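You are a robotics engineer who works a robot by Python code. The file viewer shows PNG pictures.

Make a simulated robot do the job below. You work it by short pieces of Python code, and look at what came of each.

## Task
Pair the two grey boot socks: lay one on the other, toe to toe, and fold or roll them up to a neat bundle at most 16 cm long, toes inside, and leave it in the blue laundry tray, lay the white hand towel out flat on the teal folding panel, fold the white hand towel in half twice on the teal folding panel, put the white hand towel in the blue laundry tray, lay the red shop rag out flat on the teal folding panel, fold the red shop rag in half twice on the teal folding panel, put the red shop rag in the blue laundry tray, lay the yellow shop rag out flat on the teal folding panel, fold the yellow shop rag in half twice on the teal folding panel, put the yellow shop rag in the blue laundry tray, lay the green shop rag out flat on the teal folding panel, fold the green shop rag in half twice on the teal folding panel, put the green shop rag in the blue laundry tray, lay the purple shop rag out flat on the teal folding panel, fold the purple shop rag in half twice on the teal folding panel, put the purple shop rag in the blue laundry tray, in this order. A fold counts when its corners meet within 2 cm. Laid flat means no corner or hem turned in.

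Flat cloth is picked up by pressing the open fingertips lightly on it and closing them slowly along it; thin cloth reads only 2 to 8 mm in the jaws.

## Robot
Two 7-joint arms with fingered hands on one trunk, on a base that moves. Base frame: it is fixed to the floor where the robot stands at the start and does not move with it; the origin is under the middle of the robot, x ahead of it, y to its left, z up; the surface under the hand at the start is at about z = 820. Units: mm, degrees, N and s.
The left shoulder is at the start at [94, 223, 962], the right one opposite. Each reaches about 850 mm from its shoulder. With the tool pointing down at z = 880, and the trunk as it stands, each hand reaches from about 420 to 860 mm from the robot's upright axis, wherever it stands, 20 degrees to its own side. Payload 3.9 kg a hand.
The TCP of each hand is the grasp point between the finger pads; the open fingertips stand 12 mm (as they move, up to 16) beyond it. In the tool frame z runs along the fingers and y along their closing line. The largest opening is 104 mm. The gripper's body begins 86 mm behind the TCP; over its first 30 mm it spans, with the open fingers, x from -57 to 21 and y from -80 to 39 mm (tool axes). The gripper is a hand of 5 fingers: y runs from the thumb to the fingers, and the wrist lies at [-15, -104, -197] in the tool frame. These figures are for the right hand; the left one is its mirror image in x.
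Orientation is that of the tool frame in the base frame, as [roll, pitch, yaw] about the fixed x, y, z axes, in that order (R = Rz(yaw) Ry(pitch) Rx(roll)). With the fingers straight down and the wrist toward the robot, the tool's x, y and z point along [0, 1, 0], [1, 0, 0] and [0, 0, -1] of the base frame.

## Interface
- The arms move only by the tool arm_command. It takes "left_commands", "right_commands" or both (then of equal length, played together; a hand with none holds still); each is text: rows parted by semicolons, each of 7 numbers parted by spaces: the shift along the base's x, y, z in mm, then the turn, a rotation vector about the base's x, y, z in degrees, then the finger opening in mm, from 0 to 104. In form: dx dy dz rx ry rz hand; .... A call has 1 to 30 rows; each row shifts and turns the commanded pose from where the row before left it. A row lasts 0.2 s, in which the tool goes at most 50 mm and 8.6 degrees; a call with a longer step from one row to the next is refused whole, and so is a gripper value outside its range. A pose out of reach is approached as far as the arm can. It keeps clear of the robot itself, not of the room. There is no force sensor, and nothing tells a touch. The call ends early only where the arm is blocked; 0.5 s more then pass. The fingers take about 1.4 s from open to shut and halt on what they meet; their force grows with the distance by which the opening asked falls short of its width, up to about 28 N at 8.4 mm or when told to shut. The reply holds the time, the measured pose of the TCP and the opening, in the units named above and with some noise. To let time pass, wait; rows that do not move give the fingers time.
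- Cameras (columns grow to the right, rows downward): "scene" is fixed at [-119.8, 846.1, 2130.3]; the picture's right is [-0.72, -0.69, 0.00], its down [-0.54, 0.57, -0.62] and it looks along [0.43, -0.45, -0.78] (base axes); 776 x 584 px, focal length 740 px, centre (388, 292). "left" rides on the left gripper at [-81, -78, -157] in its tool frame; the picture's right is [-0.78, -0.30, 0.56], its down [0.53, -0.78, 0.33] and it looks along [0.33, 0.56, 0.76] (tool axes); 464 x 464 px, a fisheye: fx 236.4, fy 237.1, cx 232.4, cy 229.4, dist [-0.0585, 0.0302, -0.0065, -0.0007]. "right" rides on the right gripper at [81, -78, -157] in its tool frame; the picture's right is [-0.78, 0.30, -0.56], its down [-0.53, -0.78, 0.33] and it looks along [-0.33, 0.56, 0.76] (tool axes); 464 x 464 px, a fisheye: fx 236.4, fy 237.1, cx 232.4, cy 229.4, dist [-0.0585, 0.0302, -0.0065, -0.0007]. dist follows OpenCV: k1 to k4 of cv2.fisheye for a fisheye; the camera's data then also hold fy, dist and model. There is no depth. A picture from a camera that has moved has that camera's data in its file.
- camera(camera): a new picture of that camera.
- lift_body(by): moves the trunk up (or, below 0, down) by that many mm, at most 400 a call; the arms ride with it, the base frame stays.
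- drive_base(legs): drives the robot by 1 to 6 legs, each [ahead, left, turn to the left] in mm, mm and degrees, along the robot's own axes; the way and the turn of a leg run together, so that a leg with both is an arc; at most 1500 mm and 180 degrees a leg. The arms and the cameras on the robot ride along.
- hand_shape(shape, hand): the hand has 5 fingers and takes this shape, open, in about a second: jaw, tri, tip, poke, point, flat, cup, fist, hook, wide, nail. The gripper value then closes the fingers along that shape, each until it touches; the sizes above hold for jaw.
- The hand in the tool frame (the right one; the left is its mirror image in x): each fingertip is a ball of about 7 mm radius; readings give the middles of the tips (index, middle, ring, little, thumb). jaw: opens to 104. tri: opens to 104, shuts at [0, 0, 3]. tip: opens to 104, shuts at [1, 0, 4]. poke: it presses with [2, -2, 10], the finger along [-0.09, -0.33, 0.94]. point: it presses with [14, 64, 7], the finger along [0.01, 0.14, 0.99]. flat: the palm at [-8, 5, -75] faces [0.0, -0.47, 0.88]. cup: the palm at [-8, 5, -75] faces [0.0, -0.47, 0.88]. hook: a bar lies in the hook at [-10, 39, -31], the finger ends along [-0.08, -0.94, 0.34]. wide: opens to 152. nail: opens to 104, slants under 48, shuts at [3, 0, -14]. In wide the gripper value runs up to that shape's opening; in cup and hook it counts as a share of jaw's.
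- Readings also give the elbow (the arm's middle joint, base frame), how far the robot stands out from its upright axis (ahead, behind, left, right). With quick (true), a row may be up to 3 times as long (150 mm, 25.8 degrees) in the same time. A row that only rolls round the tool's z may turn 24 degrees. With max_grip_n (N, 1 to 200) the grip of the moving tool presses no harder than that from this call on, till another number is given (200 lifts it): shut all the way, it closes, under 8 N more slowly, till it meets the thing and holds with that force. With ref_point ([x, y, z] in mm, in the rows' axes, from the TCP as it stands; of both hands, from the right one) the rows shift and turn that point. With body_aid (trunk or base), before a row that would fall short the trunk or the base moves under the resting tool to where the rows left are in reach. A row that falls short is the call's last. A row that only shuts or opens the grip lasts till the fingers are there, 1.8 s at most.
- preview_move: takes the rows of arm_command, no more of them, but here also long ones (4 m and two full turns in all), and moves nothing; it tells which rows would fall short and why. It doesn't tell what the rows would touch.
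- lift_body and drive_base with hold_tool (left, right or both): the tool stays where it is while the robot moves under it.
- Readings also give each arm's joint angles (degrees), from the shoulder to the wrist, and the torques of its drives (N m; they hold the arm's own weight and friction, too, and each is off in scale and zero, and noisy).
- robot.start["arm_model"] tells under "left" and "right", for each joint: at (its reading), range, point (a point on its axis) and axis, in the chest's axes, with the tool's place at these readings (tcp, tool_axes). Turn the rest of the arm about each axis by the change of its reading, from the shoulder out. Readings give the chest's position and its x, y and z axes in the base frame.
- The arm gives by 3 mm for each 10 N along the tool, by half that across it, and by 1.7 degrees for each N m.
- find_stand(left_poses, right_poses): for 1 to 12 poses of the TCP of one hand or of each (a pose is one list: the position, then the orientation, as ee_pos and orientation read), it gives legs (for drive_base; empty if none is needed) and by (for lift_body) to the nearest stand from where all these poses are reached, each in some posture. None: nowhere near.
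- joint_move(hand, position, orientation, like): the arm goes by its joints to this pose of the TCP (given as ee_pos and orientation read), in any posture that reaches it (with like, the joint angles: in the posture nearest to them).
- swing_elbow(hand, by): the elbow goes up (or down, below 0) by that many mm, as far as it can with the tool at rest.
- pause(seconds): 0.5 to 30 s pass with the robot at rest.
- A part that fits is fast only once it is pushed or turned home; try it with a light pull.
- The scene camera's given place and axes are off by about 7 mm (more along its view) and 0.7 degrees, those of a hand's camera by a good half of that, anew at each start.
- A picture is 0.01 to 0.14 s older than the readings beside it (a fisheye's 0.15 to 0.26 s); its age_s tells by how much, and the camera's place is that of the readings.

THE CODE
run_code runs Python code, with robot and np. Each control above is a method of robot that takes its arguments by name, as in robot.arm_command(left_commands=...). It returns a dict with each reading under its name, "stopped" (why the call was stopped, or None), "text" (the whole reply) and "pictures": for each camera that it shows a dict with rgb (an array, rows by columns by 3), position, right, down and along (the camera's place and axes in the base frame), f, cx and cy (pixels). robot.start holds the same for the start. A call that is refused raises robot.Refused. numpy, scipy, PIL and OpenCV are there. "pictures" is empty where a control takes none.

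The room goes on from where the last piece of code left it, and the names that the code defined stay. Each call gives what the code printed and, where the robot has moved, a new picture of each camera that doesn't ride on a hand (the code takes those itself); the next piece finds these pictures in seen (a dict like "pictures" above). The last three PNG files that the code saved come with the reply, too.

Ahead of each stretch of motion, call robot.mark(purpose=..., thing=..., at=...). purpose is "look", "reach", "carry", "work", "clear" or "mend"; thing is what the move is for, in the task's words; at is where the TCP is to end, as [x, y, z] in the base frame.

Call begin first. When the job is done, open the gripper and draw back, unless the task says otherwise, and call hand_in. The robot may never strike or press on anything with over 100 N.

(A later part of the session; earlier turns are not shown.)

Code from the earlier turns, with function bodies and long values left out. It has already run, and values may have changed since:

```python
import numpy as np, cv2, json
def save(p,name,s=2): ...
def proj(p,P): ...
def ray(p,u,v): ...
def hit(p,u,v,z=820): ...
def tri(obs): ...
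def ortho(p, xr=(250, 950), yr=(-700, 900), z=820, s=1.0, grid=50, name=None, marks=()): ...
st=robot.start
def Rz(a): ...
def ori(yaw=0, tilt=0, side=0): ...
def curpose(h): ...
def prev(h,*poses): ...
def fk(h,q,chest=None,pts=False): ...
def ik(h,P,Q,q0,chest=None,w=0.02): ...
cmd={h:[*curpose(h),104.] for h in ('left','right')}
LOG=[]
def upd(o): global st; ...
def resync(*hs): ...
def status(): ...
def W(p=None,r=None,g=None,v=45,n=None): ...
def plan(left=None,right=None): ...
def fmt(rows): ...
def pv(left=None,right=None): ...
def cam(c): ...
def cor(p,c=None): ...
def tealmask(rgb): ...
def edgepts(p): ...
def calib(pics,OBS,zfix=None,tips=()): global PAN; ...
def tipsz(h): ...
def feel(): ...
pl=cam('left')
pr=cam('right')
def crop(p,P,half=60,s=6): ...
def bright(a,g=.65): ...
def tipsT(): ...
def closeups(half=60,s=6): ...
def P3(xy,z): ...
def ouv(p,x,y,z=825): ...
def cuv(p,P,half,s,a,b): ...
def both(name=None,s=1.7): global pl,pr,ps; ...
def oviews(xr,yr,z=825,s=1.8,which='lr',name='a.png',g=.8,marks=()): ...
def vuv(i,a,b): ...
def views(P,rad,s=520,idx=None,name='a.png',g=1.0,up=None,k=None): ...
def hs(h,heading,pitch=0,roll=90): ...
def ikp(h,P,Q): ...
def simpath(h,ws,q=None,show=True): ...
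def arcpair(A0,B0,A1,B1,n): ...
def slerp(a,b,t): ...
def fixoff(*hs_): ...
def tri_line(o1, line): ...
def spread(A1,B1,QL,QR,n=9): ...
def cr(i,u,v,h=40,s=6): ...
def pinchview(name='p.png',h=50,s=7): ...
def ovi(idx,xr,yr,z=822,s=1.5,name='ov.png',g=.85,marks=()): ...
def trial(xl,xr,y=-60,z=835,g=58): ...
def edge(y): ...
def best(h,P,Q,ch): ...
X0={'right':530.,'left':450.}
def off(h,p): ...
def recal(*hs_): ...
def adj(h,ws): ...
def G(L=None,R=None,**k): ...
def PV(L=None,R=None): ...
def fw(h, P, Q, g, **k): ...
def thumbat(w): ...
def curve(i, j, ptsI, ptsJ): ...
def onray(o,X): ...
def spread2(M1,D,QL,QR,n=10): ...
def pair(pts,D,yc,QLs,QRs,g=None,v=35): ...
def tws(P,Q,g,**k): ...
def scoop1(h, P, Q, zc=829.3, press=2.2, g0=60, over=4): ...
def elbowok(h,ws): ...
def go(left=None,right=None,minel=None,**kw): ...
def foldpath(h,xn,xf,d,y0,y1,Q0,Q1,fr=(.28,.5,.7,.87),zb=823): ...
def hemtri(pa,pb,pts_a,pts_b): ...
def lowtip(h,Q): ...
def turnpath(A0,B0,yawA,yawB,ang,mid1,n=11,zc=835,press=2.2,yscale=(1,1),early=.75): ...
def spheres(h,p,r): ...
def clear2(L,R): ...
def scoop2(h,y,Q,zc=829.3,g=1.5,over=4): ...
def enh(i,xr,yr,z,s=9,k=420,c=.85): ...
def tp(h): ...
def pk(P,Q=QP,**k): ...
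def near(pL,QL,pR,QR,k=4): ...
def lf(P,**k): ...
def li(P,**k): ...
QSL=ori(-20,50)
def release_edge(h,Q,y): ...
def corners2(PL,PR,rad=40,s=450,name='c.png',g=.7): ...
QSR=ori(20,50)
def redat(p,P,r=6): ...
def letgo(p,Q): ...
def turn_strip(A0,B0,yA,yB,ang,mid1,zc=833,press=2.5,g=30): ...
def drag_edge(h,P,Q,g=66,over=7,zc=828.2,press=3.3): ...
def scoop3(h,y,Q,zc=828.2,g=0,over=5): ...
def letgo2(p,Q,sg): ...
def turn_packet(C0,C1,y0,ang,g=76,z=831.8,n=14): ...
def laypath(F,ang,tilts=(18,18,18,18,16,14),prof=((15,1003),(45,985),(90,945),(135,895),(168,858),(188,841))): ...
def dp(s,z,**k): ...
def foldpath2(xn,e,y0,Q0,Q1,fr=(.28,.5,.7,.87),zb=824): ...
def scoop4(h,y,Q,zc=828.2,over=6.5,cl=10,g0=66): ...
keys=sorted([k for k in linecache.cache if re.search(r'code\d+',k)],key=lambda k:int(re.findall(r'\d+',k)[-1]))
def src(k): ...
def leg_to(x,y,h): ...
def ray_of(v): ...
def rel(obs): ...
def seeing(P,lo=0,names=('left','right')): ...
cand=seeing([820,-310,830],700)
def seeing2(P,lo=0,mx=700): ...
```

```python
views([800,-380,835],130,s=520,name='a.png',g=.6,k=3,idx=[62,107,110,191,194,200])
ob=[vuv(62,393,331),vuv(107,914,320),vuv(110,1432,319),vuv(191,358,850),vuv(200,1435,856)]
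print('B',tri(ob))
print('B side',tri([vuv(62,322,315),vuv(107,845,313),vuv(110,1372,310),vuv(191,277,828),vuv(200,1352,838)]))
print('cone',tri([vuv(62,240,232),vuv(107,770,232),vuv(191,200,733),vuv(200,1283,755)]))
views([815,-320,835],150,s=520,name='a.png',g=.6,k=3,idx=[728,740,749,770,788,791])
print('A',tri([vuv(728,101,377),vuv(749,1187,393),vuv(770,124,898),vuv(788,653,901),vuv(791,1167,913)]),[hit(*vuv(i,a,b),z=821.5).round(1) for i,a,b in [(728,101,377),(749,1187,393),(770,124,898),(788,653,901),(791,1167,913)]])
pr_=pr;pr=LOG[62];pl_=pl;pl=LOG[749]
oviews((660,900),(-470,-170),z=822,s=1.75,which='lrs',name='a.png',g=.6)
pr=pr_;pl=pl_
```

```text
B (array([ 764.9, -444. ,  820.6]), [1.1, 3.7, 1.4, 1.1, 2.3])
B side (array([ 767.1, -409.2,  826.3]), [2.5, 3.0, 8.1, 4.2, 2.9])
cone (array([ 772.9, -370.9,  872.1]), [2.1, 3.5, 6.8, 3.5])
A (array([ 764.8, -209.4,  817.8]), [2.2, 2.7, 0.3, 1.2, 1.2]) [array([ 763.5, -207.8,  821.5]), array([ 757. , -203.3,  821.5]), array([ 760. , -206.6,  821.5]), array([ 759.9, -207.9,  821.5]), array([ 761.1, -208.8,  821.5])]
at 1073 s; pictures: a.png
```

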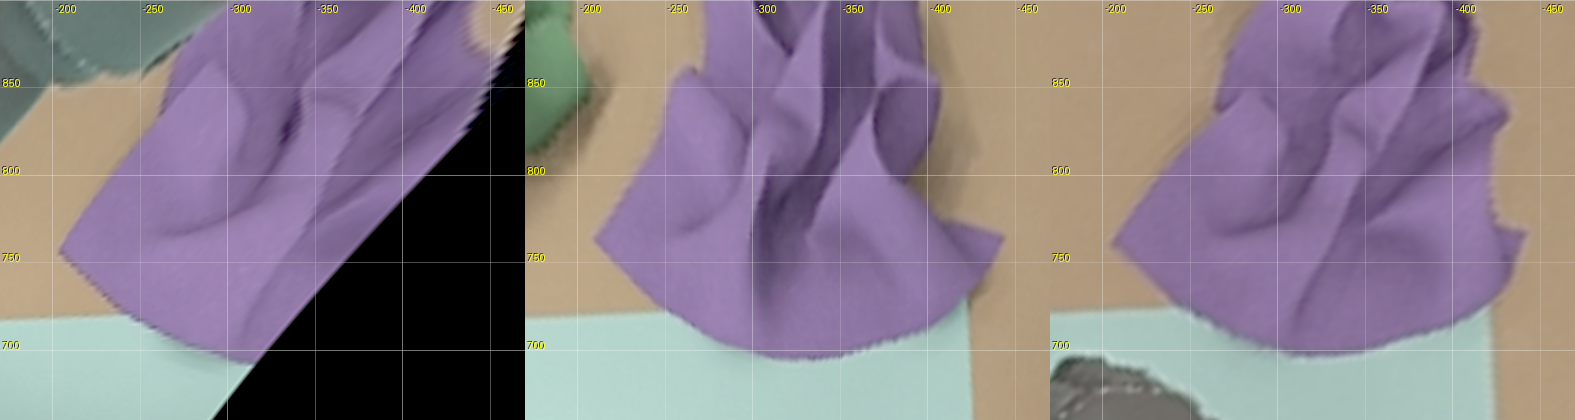

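```python
S=cor(LOG[813])
for uv in [(669,175),(469,71)]: print('table',hit(S,*uv,z=819).round())
for uv in [(657,213),(757,104),(775,298)]:
    print(uv,[hit(S,*uv,z=z).round().tolist() for z in (750,820,900)])
print('legs',[hit(S,*uv,z=0).round().tolist() for uv in [(598,388),(582,347),(667,303)]])
print(st['stands out'])
import re
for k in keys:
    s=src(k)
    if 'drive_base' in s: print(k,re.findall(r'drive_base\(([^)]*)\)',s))
```

```text
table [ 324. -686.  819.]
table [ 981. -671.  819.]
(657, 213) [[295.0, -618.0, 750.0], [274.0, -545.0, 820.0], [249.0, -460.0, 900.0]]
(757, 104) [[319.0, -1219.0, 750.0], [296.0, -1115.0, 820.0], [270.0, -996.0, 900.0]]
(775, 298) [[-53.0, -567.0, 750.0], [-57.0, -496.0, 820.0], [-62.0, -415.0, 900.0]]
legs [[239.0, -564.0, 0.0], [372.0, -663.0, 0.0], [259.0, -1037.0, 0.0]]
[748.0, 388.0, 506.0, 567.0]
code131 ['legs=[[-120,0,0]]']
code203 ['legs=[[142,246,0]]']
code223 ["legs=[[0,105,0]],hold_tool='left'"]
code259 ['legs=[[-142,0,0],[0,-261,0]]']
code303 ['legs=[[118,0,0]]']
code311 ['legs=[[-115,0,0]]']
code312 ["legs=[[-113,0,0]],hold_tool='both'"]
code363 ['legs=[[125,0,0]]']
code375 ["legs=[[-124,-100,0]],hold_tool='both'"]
at 1073 s; pictures: none, as the robot has not moved
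```

```python
robot.mark(purpose='reach',thing='purple shop rag',at=[731,-214,829])
lg=leg_to(8,-120,-18);print(lg)
o=upd(robot.drive_base(legs=[lg]));resync();print(o['stopped'],st['robot x, y, heading'])
for h in ('left','right'): X0[h]=cmd[h][0][0]
QA=ori(-38,-6)
L=[fw('left',[758,-185,900],ori(-38,0),56,v=35),fw('left',[759,-228,862],QA,60,v=30)]
R=[W([520,-500,945],ori(5,10),54,v=35),W([545,-450,935],ori(12,2),58,v=30)]
t=PV(L+[fw('left',[761,-235,825],QA,60,n=3)],R+[W(n=3)]);c=clear2(L,R);print(t,c)
assert t=='every row is in reach'
G(L,R,quiet=True);recal();both('b.png');print(tipsz('left').round(1));status()
oviews((660,900),(-470,-170),z=822,s=1.75,which='lrs',name='a.png',g=.6,marks=[tuple(x) for x in tipsz('left')[:2,:2]])
```

```text
[119.4, -437.6, -6.2]
None [1.1, -116.9, -18.6]
left maxerr 0 min elbow z 1086 min wrist z 1039 q [83, 1, -72, 10, 77, -52, -13] elbow [400.0, -31.0, 1087.0] wrist [674.0, -151.0, 1039.0]
right maxerr 0 min elbow z 1069 min wrist z 1111 q [79, 35, -69, 81, 68, -62, 13] elbow [158.0, -589.0, 1079.0] wrist [439.0, -488.0, 1129.0]
every row is in reach (187, 4)
[[ 754.1 -235.1  860.9]
 [ 764.4 -222.   861.3]
 [ 776.  -208.8  863.6]
 [ 788.5 -199.1  876.3]
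 [ 700.4 -185.7  870.8]]
left [ 729.  -208.1  869.1] err [ 0.   0.  -0.2] ang 0.2 gap 58.2 elbow [419.0, 25.0, 1091.0] q [83, 11, -73, 31, 72, -58, -1]
right [ 545.  -450.2  934. ] err [ 0.   0.  -1.6] ang 0.2 gap 56.4 elbow [157.0, -590.0, 1082.0] q [79, 36, -69, 82, 67, -62, 14]
at 1078 s; pictures: scene, b.png, a.png
```

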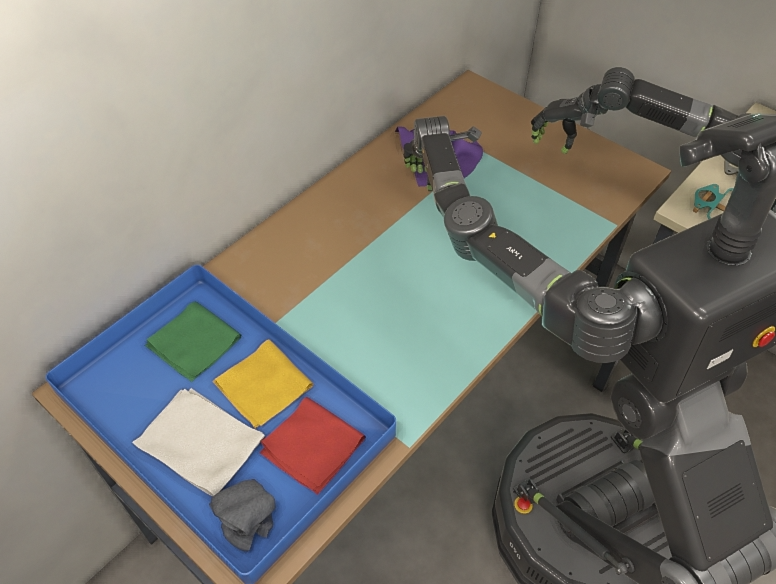

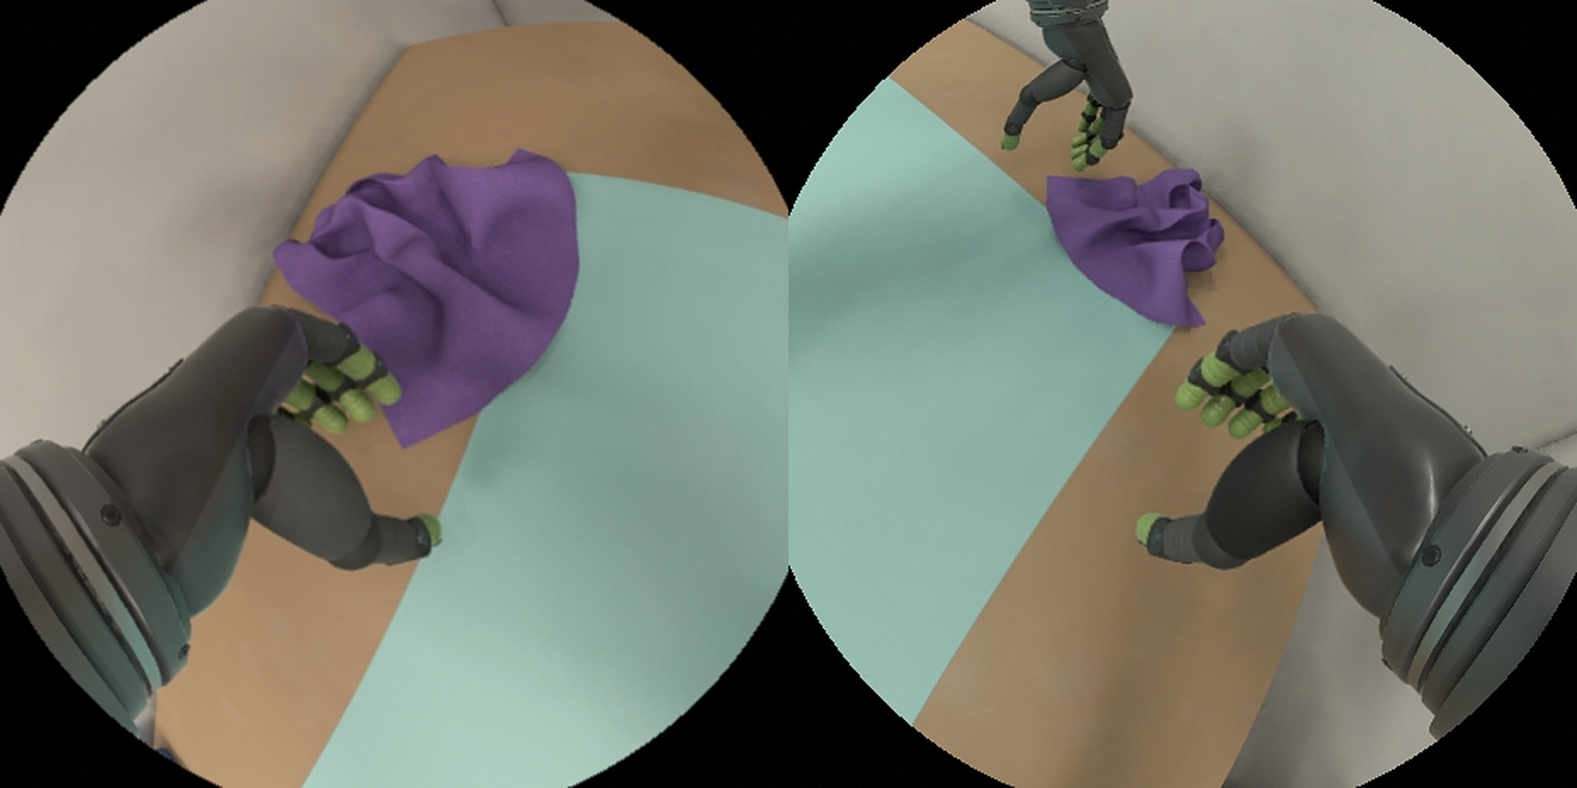

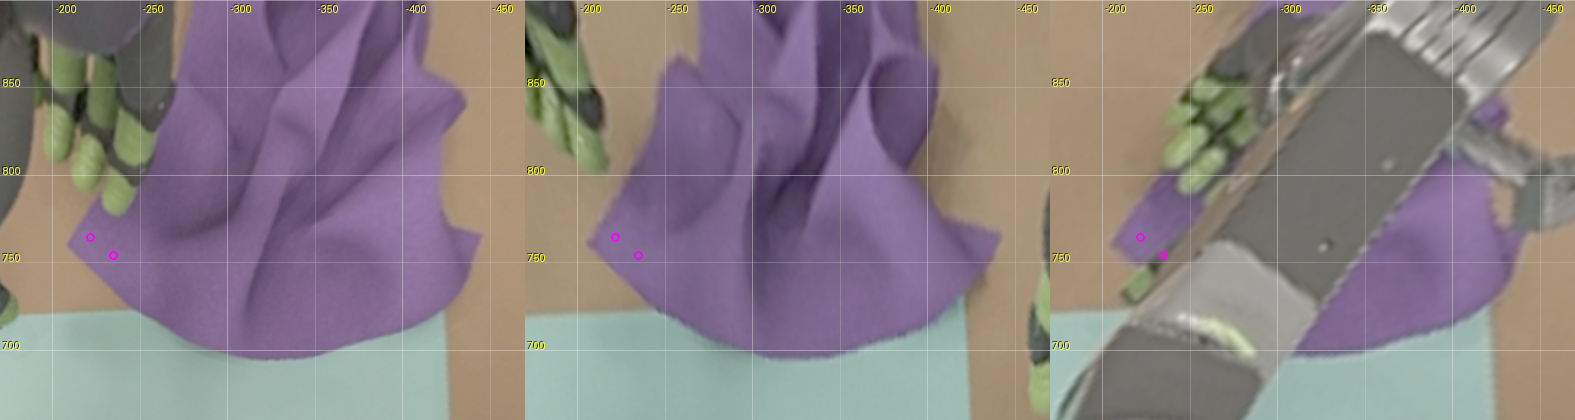

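```python
robot.mark(purpose='work',thing='purple shop rag',at=[590,-85,830])
QA=ori(-37,-5.5);zc=825.7
L=[fw('left',[762,-238,843],QA,60,n=2),fw('left',[762,-238,825.2],QA,60,n=3),W(n=1),
   fw('left',[738,-203,zc],ori(-35,-6.5),60,v=18),fw('left',[685,-145,zc],ori(-30,-7),60,v=24),fw('left',[625,-98,zc],ori(-22,-7),60,v=24)]
t=PV(L,None);c=clear2(L,[W()]);print(t,c);assert t=='every row is in reach'
G(L,None,quiet=True);both('b.png');feel()
oviews((540,940),(-470,-40),z=824,s=1.2,which='lrs',name='c.png',g=.6)
```

```text
left maxerr 0 min elbow z 1057 min wrist z 1039 q [71, 46, -77, 95, 52, -67, 49] elbow [382.0, 225.0, 1057.0] wrist [522.0, -43.0, 1041.0]
every row is in reach (172, 4)
left cmdz 832.7 z 836.4 tips [821.  821.7 824.  836.7 830.8] gap 59.7 tq [12.01, 1.87, 4.99, 1.47, 0.05, -0.11, -0.04]
right cmdz 935.6 z 934.2 tips [924.1 924.4 928.  940.5 922.2] gap 56.4 tq [15.6, 1.45, 7.63, 1.22, -0.19, 0.66, -0.05]
at 1082 s; pictures: scene, b.png, c.png
```

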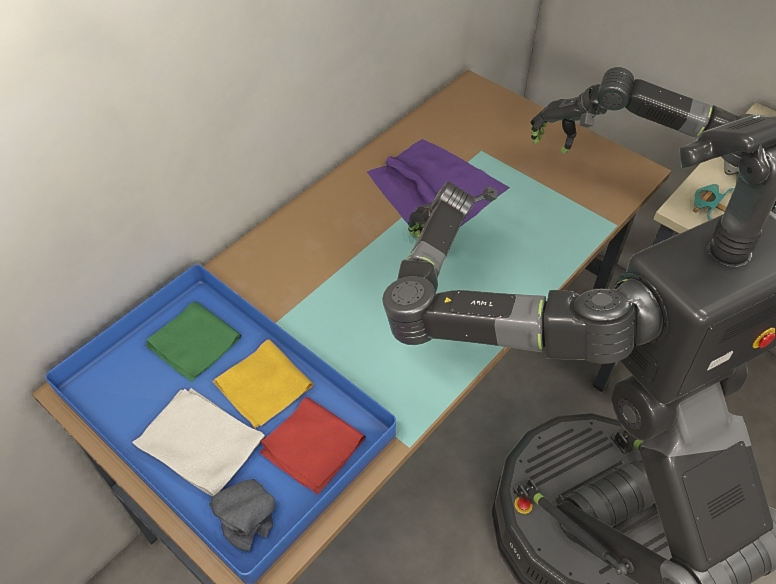

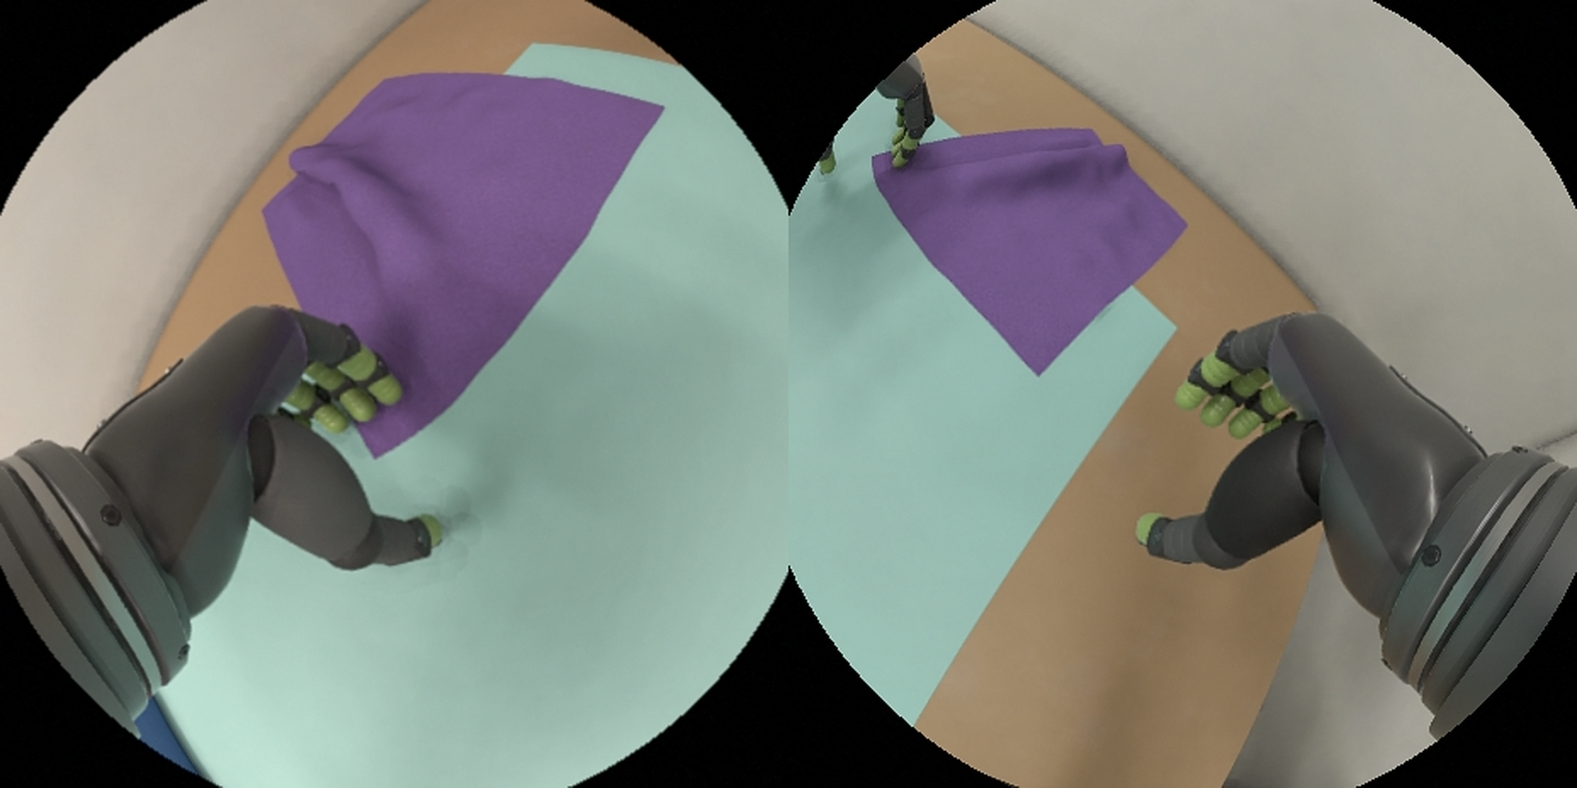

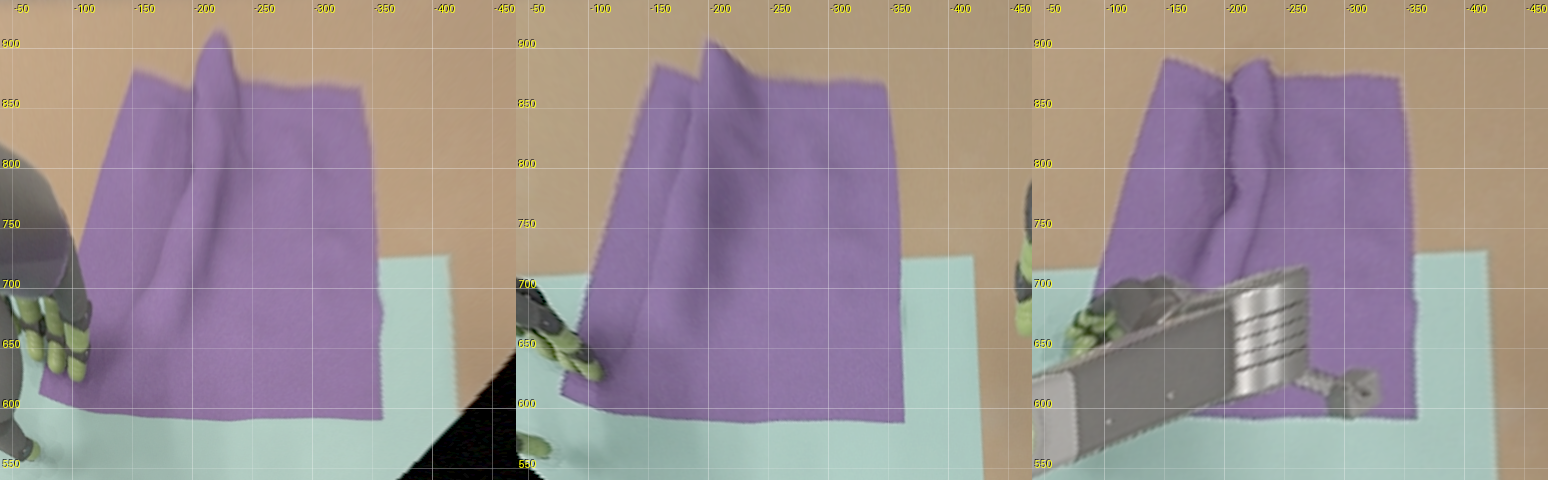

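```python
status(); print(st['robot x, y, heading'],tipsz('left').round(1)[:2])
views([850,-200,830],80,s=520,name='a.png',g=.55)
```

```text
left [591.7 -85.9 836.4] err [1.3 0.8 3.7] ang 1.0 gap 59.7 elbow [384.0, 229.0, 1067.0] q [73, 47, -79, 97, 52, -66, 51]
right [ 545.2 -449.5  934.2] err [ 0.2  0.7 -1.4] ang 0.3 gap 56.4 elbow [158.0, -590.0, 1081.0] q [79, 36, -69, 82, 68, -62, 14]
[1.1, -116.9, -18.6] [[ 623.2 -106.4  828. ]
 [ 629.6  -89.5  828.7]]
at 1082 s; pictures: a.png
```

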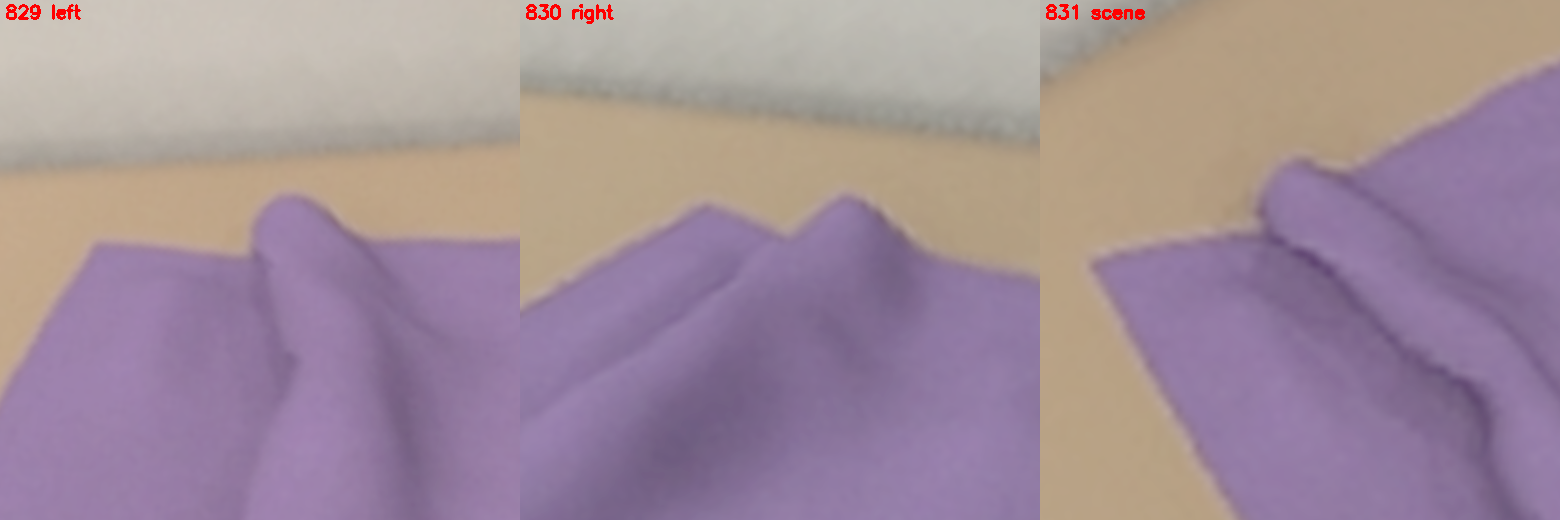

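```python
robot.mark(purpose='reach',thing='purple shop rag',at=[575,-342,833])
QB=ori(2,-7);zc=825.8
R=[fw('right',[608,-375,885],ori(6,-4),60,v=35),fw('right',[613,-339,846],QB,60,v=25),fw('right',[613,-339,825.6],QB,60,n=3),W(n=1)]
L=[W(n=1),W(n=1),W(n=1),W(n=1)]
L2=[fw('left',[570,-93,zc],ori(-12,-7),60,v=18),fw('left',[465,-88,zc],ori(-5,-7),60,v=24)]
R2=[fw('right',[568,-337,zc],ori(2,-7),60,v=18),fw('right',[474,-333,zc],ori(2,-7),60,v=24)]
t=PV(L+L2,R+R2);c=clear2(L+L2,R+R2);print(t,c);assert t=='every row is in reach' and c[0]>25
G(None,R,quiet=True);feel()
robot.mark(purpose='work',thing='purple shop rag',at=[437,-334,833])
G(L2,R2,quiet=True);both('b.png');feel()
oviews((400,800),(-430,0),z=823,s=1.2,which='lrs',name='c.png',g=.6)
```

```text
left maxerr 0 min elbow z 1038 min wrist z 1040 q [66, 48, -82, 128, 38, -93, 91] elbow [372.0, 237.0, 1038.0] wrist [351.0, -65.0, 1040.0]
right maxerr 0 min elbow z 1032 min wrist z 1043 q [70, 33, -78, 106, 47, -74, 52] elbow [156.0, -574.0, 1032.0] wrist [359.0, -350.0, 1043.0]
every row is in reach (35, 18)
left cmdz 832.7 z 836.6 tips [821.2 821.7 824.  836.7 831.2] gap 59.6 tq [12.52, 2.55, 4.98, 1.21, -0.27, -0.01, 0.02]
right cmdz 835.6 z 836.0 tips [820.7 820.9 824.  837.6 830.7] gap 59.6 tq [14.85, 1.24, 5.93, 2.35, -0.24, 0.25, 0.03]
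left cmdz 831.3 z 835.0 tips [820.4 822.  822.7 835.3 829.1] gap 58.6 tq [6.29, 1.41, 1.08, 1.96, 1.55, -0.02, -0.09]
right cmdz 834.4 z 836.6 tips [822.1 820.9 824.6 838.2 831.1] gap 60.1 tq [12.41, 1.97, 6.59, 1.36, -0.13, -0.14, -0.12]
at 1087 s; pictures: scene, b.png, c.png
```

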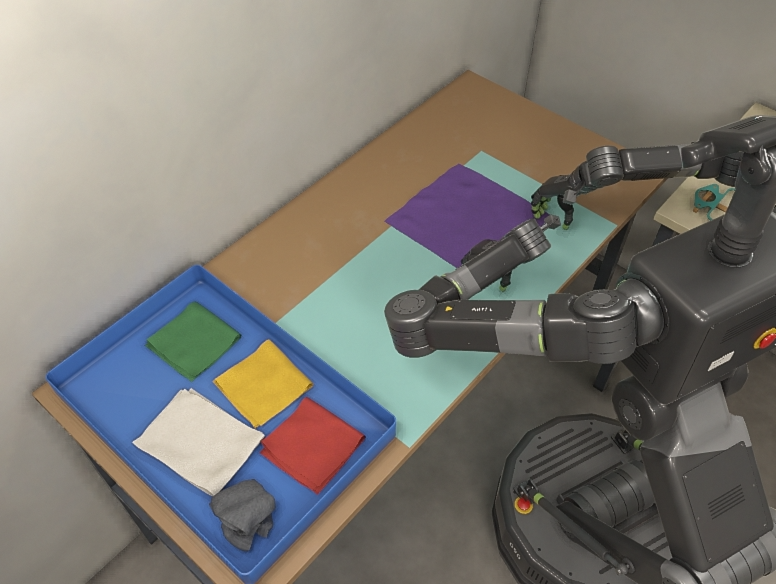

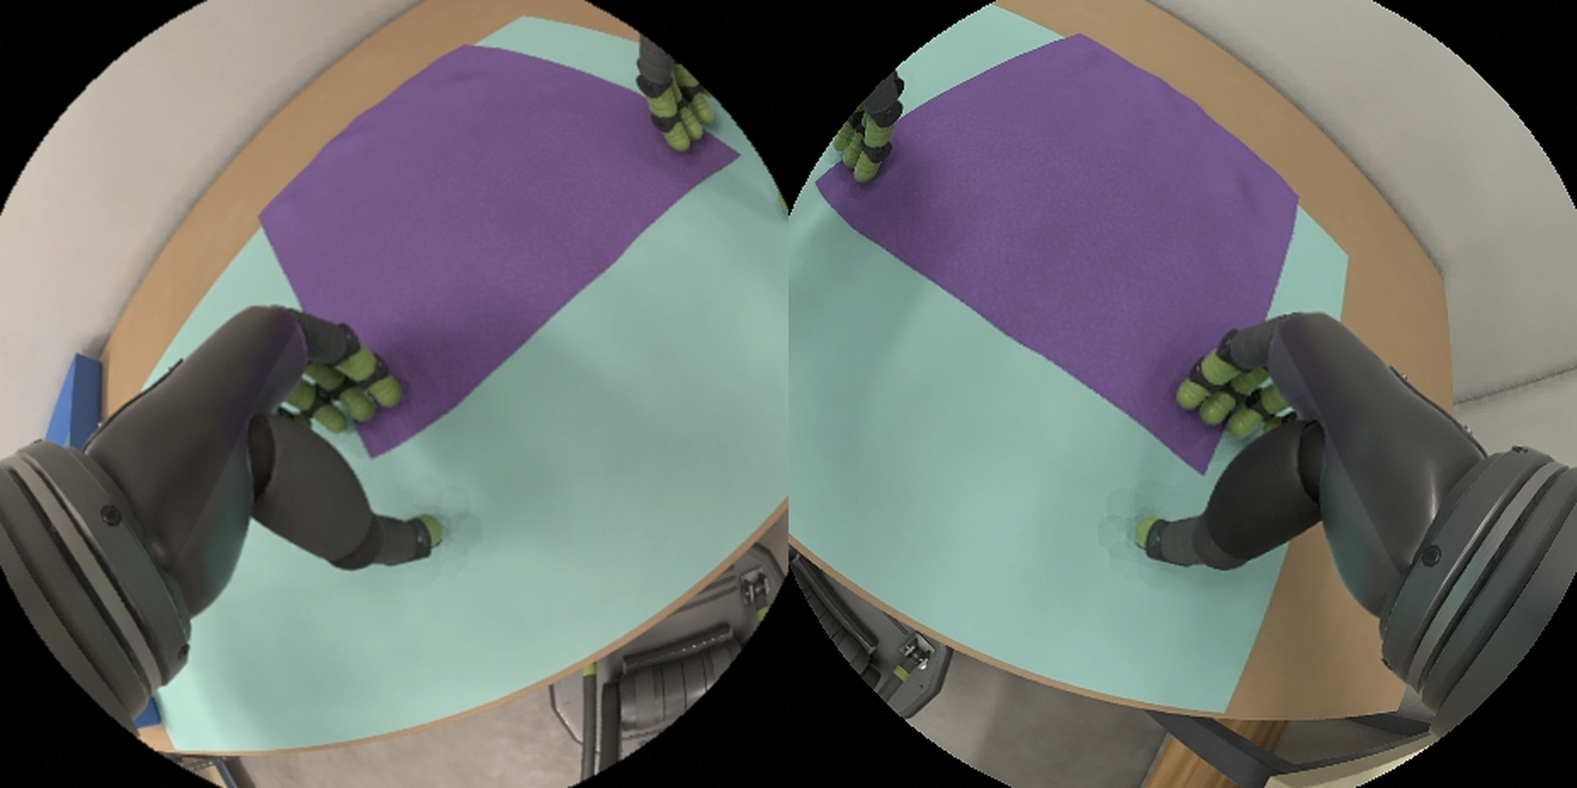

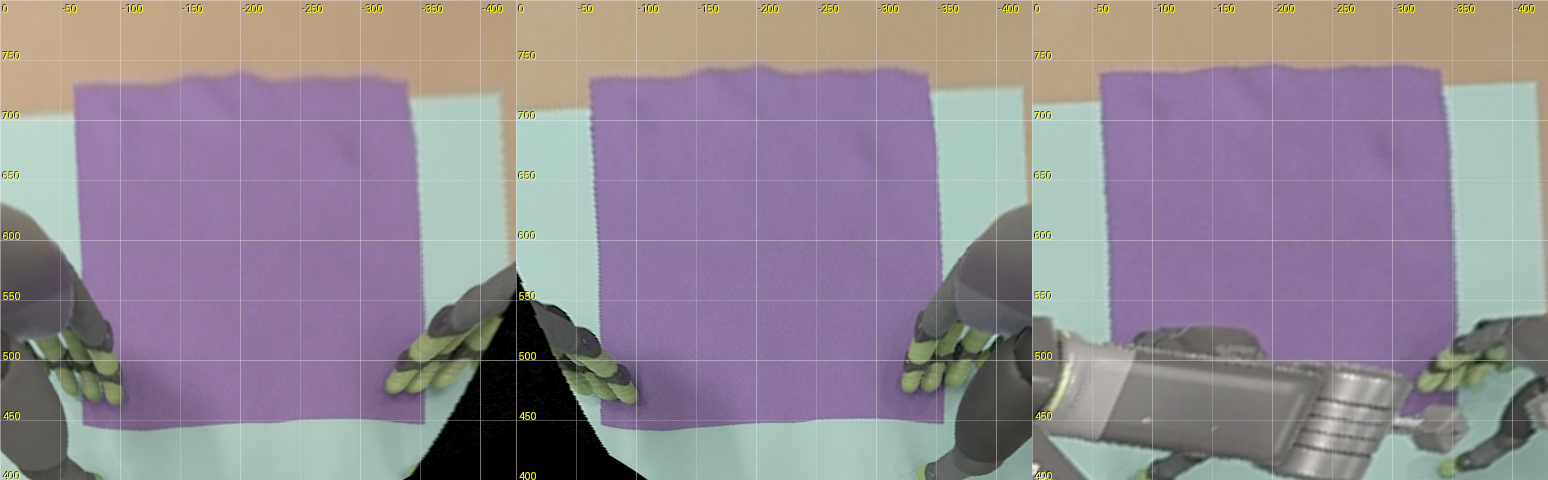

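```python
robot.mark(purpose='work',thing='purple shop rag',at=[297,-42,833])
G([W(tp('left')+[0,0,3],n=1)],[W(tp('right')+[0,0,3],n=1)],quiet=True)
lg=leg_to(-120,-128,0);print(lg)
o=upd(robot.drive_base(legs=[lg],hold_tool='both'));print(o['stopped'],st['robot x, y, heading'])
resync()
for h in ('left','right'): X0[h]=cmd[h][0][0]
feel();print(tipsz('left').round(1)[:2],tipsz('right').round(1)[:2]);status();both()
oviews((400,800),(-430,0),z=823,s=1.2,which='lrs',name='c.png',g=.6)
```

```text
[-118.1, -30.6, 18.6]
None [-121.0, -129.2, -0.1]
left cmdz 837.1 z 837.1 tips [821.9 822.  824.4 837.  831.9] gap 60.0 tq [13.93, -0.22, 4.84, 1.92, -0.04, 0.31, -0.03]
right cmdz 838.4 z 838.4 tips [823.5 822.4 826.2 839.8 833.3] gap 60.4 tq [13.75, 2.81, 7.93, 1.05, -0.49, 0.37, -0.07]
[[459.6 -98.3 828.9]
 [461.4 -81.8 829. ]] [[ 470.3 -327.2  830.5]
 [ 469.9 -344.1  829.4]]
left [424.3 -90.1 837.1] err [0. 0. 0.] ang 0.0 gap 60.0 elbow [201.0, 199.0, 1051.0] q [75, 22, -82, 90, 46, -76, 64]
right [ 433.1 -334.1  838.4] err [0. 0. 0.] ang 0.0 gap 60.4 elbow [141.0, -563.0, 1053.0] q [71, 44, -75, 94, 51, -70, 50]
at 1092 s; pictures: scene, c.png
```

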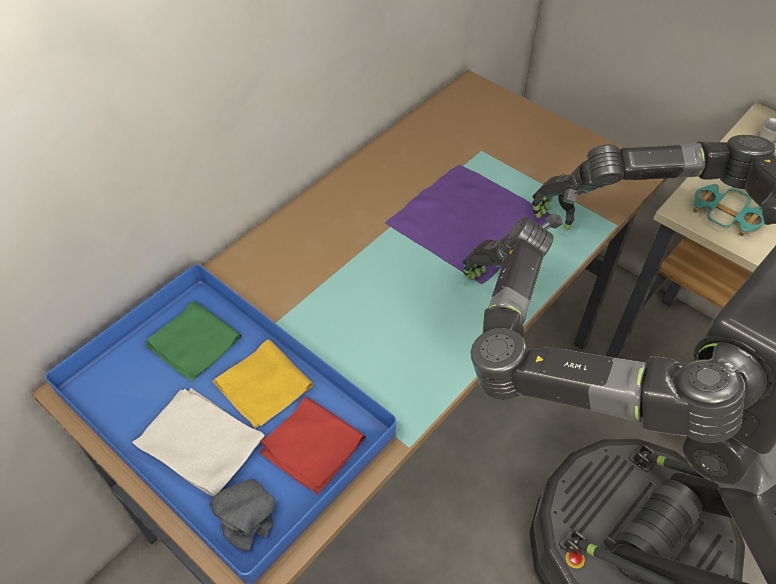

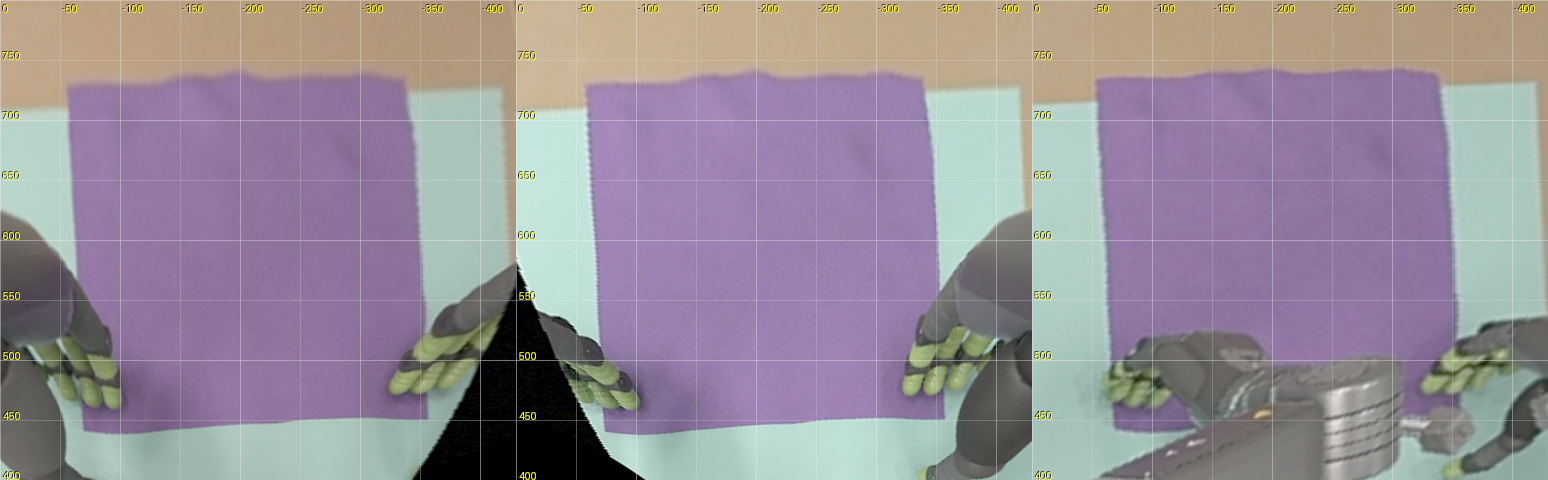

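```python
zc=825.8
QL_=cmd['left'][1];QR_=cmd['right'][1]
L=[fw('left',[460.5,-90,zc],QL_,60,n=1),fw('left',[400,-65,zc],ori(-4,-7),60,n=4),fw('left',[333.5,-52,zc],ori(-3,-7),60,n=4)]
R=[fw('right',[470,-335.5,zc],QR_,60,n=1),fw('right',[410.5,-311,zc],ori(2,-7),60,n=4),fw('right',[344.5,-298,zc],ori(2,-7),60,n=4)]
t=PV(L,R);c=clear2(L,R);print(t,c);assert t=='every row is in reach' and c[0]>25
G(L,R,quiet=True);both();feel();i0=len(LOG)-3
oviews((280,660),(-370,20),z=823,s=1.3,which='lrs',name='c.png',g=.6)
yL,yR=-52,-299
L=[fw('left',[333.5,-52,843],ori(-5,-6),60,n=2),fw('left',[edge(yL)+31,yL,851],QSL,66,n=7)]
R=[fw('right',[344.5,-298,843],ori(3,-5.5),60,n=2),fw('right',[edge(yR)+31,yR,851],QSR,66,n=7)]
t=PV(L,R);c=clear2(L,R);print(t,c)
```

```text
left maxerr 0 min elbow z 1038 min wrist z 1041 q [71, 35, -85, 120, 40, -87, 81] elbow [165.0, 265.0, 1038.0] wrist [218.0, -33.0, 1041.0]
right maxerr 0 min elbow z 1043 min wrist z 1041 q [66, 50, -78, 122, 42, -80, 70] elbow [107.0, -592.0, 1043.0] wrist [229.0, -315.0, 1041.0]
every row is in reach (32, 8)
left cmdz 832.7 z 836.4 tips [821.3 821.5 823.8 836.4 830.9] gap 60.0 tq [10.72, 0.91, 3.05, 2.38, 0.59, -0.15, -0.04]
right cmdz 832.7 z 835.2 tips [821.  820.5 823.5 837.1 829.4] gap 59.9 tq [6.07, 3.74, 3.97, 1.78, 0.85, -0.11, -0.07]
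left maxerr 0 min elbow z 973 min wrist z 868 q [47, 48, -99, 121, -57, -65, 108] elbow [62.0, 326.0, 973.0] wrist [103.0, 44.0, 868.0]
right maxerr 0 min elbow z 1000 min wrist z 868 q [31, 63, -78, 120, -67, -47, 119] elbow [-17.0, -635.0, 1000.0] wrist [114.0, -395.0, 868.0]
every row is in reach (35, 0)
at 1094 s; pictures: scene, c.png
```

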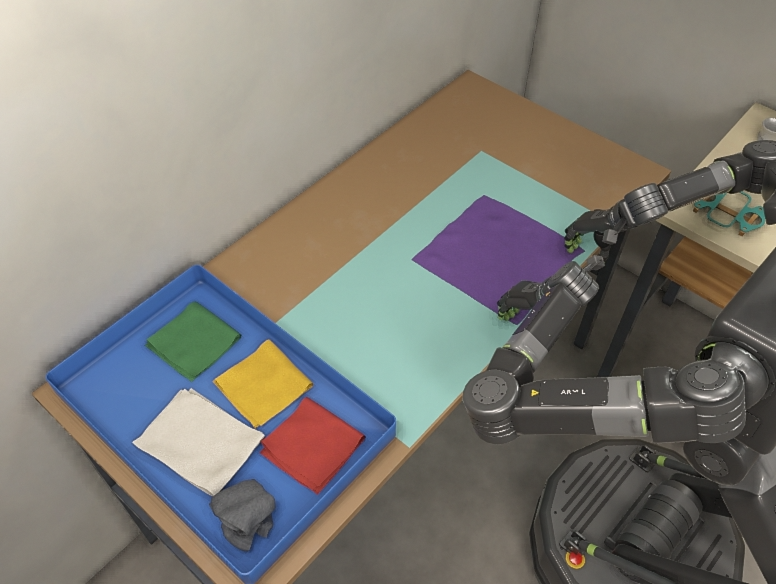

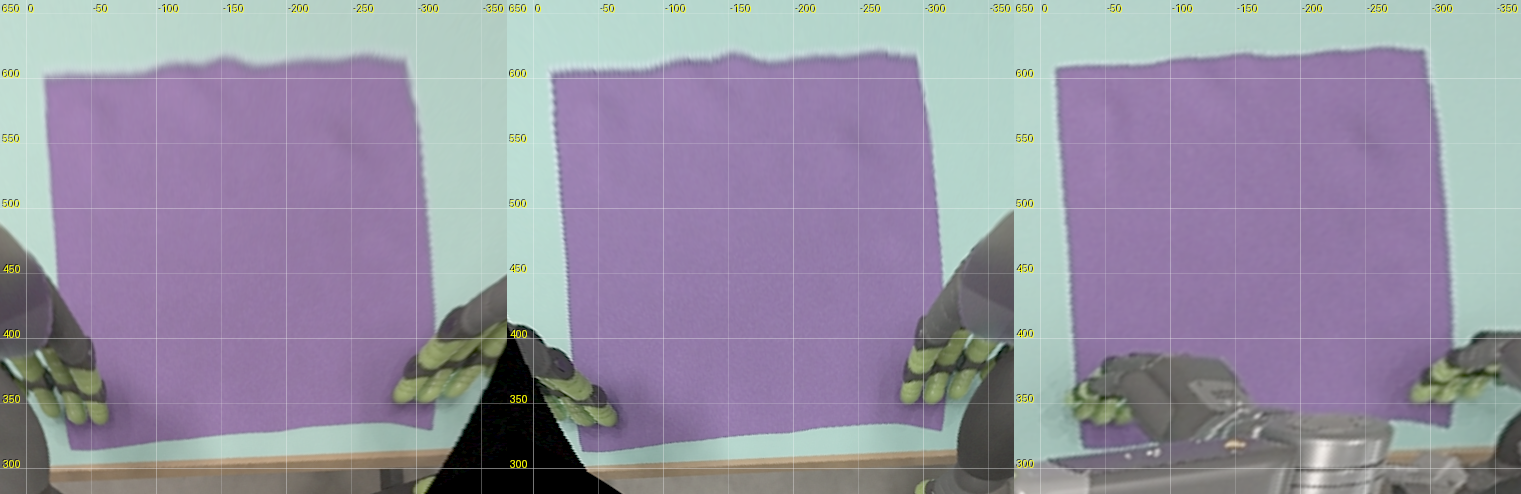

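```python
robot.mark(purpose='reach',thing='purple shop rag',at=[304,-45,822])
yL,yR=-52,-297
L=[fw('left',[333.5,-52,843],ori(-5,-6),60,n=2),fw('left',[edge(yL)+31,yL,851],QSL,66,n=7)]
R=[fw('right',[344.5,-298,843],ori(3,-5.5),60,n=2),fw('right',[edge(yR)+35,yR,851],QSR,66,n=7)]
t=PV(L,R);c=clear2(L,R);assert t=='every row is in reach' and c[0]>25
G(L,R,quiet=True);upd(robot.pause(seconds=1));both('b.png');recal()
oviews((280,660),(-370,20),z=823,s=2,which='s',name='c.png',g=.6)
views((590,-170,823),140,s=520,name='a.png',g=.55,idx=[i0,i0+1,i0+2,len(LOG)-3,len(LOG)-2,len(LOG)-1])
```

```text
left maxerr 0 min elbow z 973 min wrist z 868 q [47, 48, -99, 121, -57, -65, 108] elbow [62.0, 326.0, 973.0] wrist [103.0, 44.0, 868.0]
right maxerr 0 min elbow z 998 min wrist z 868 q [31, 63, -78, 120, -66, -47, 118] elbow [-15.0, -633.0, 998.0] wrist [118.0, -393.0, 868.0]
at 1098 s; pictures: scene, b.png, c.png, a.png
```

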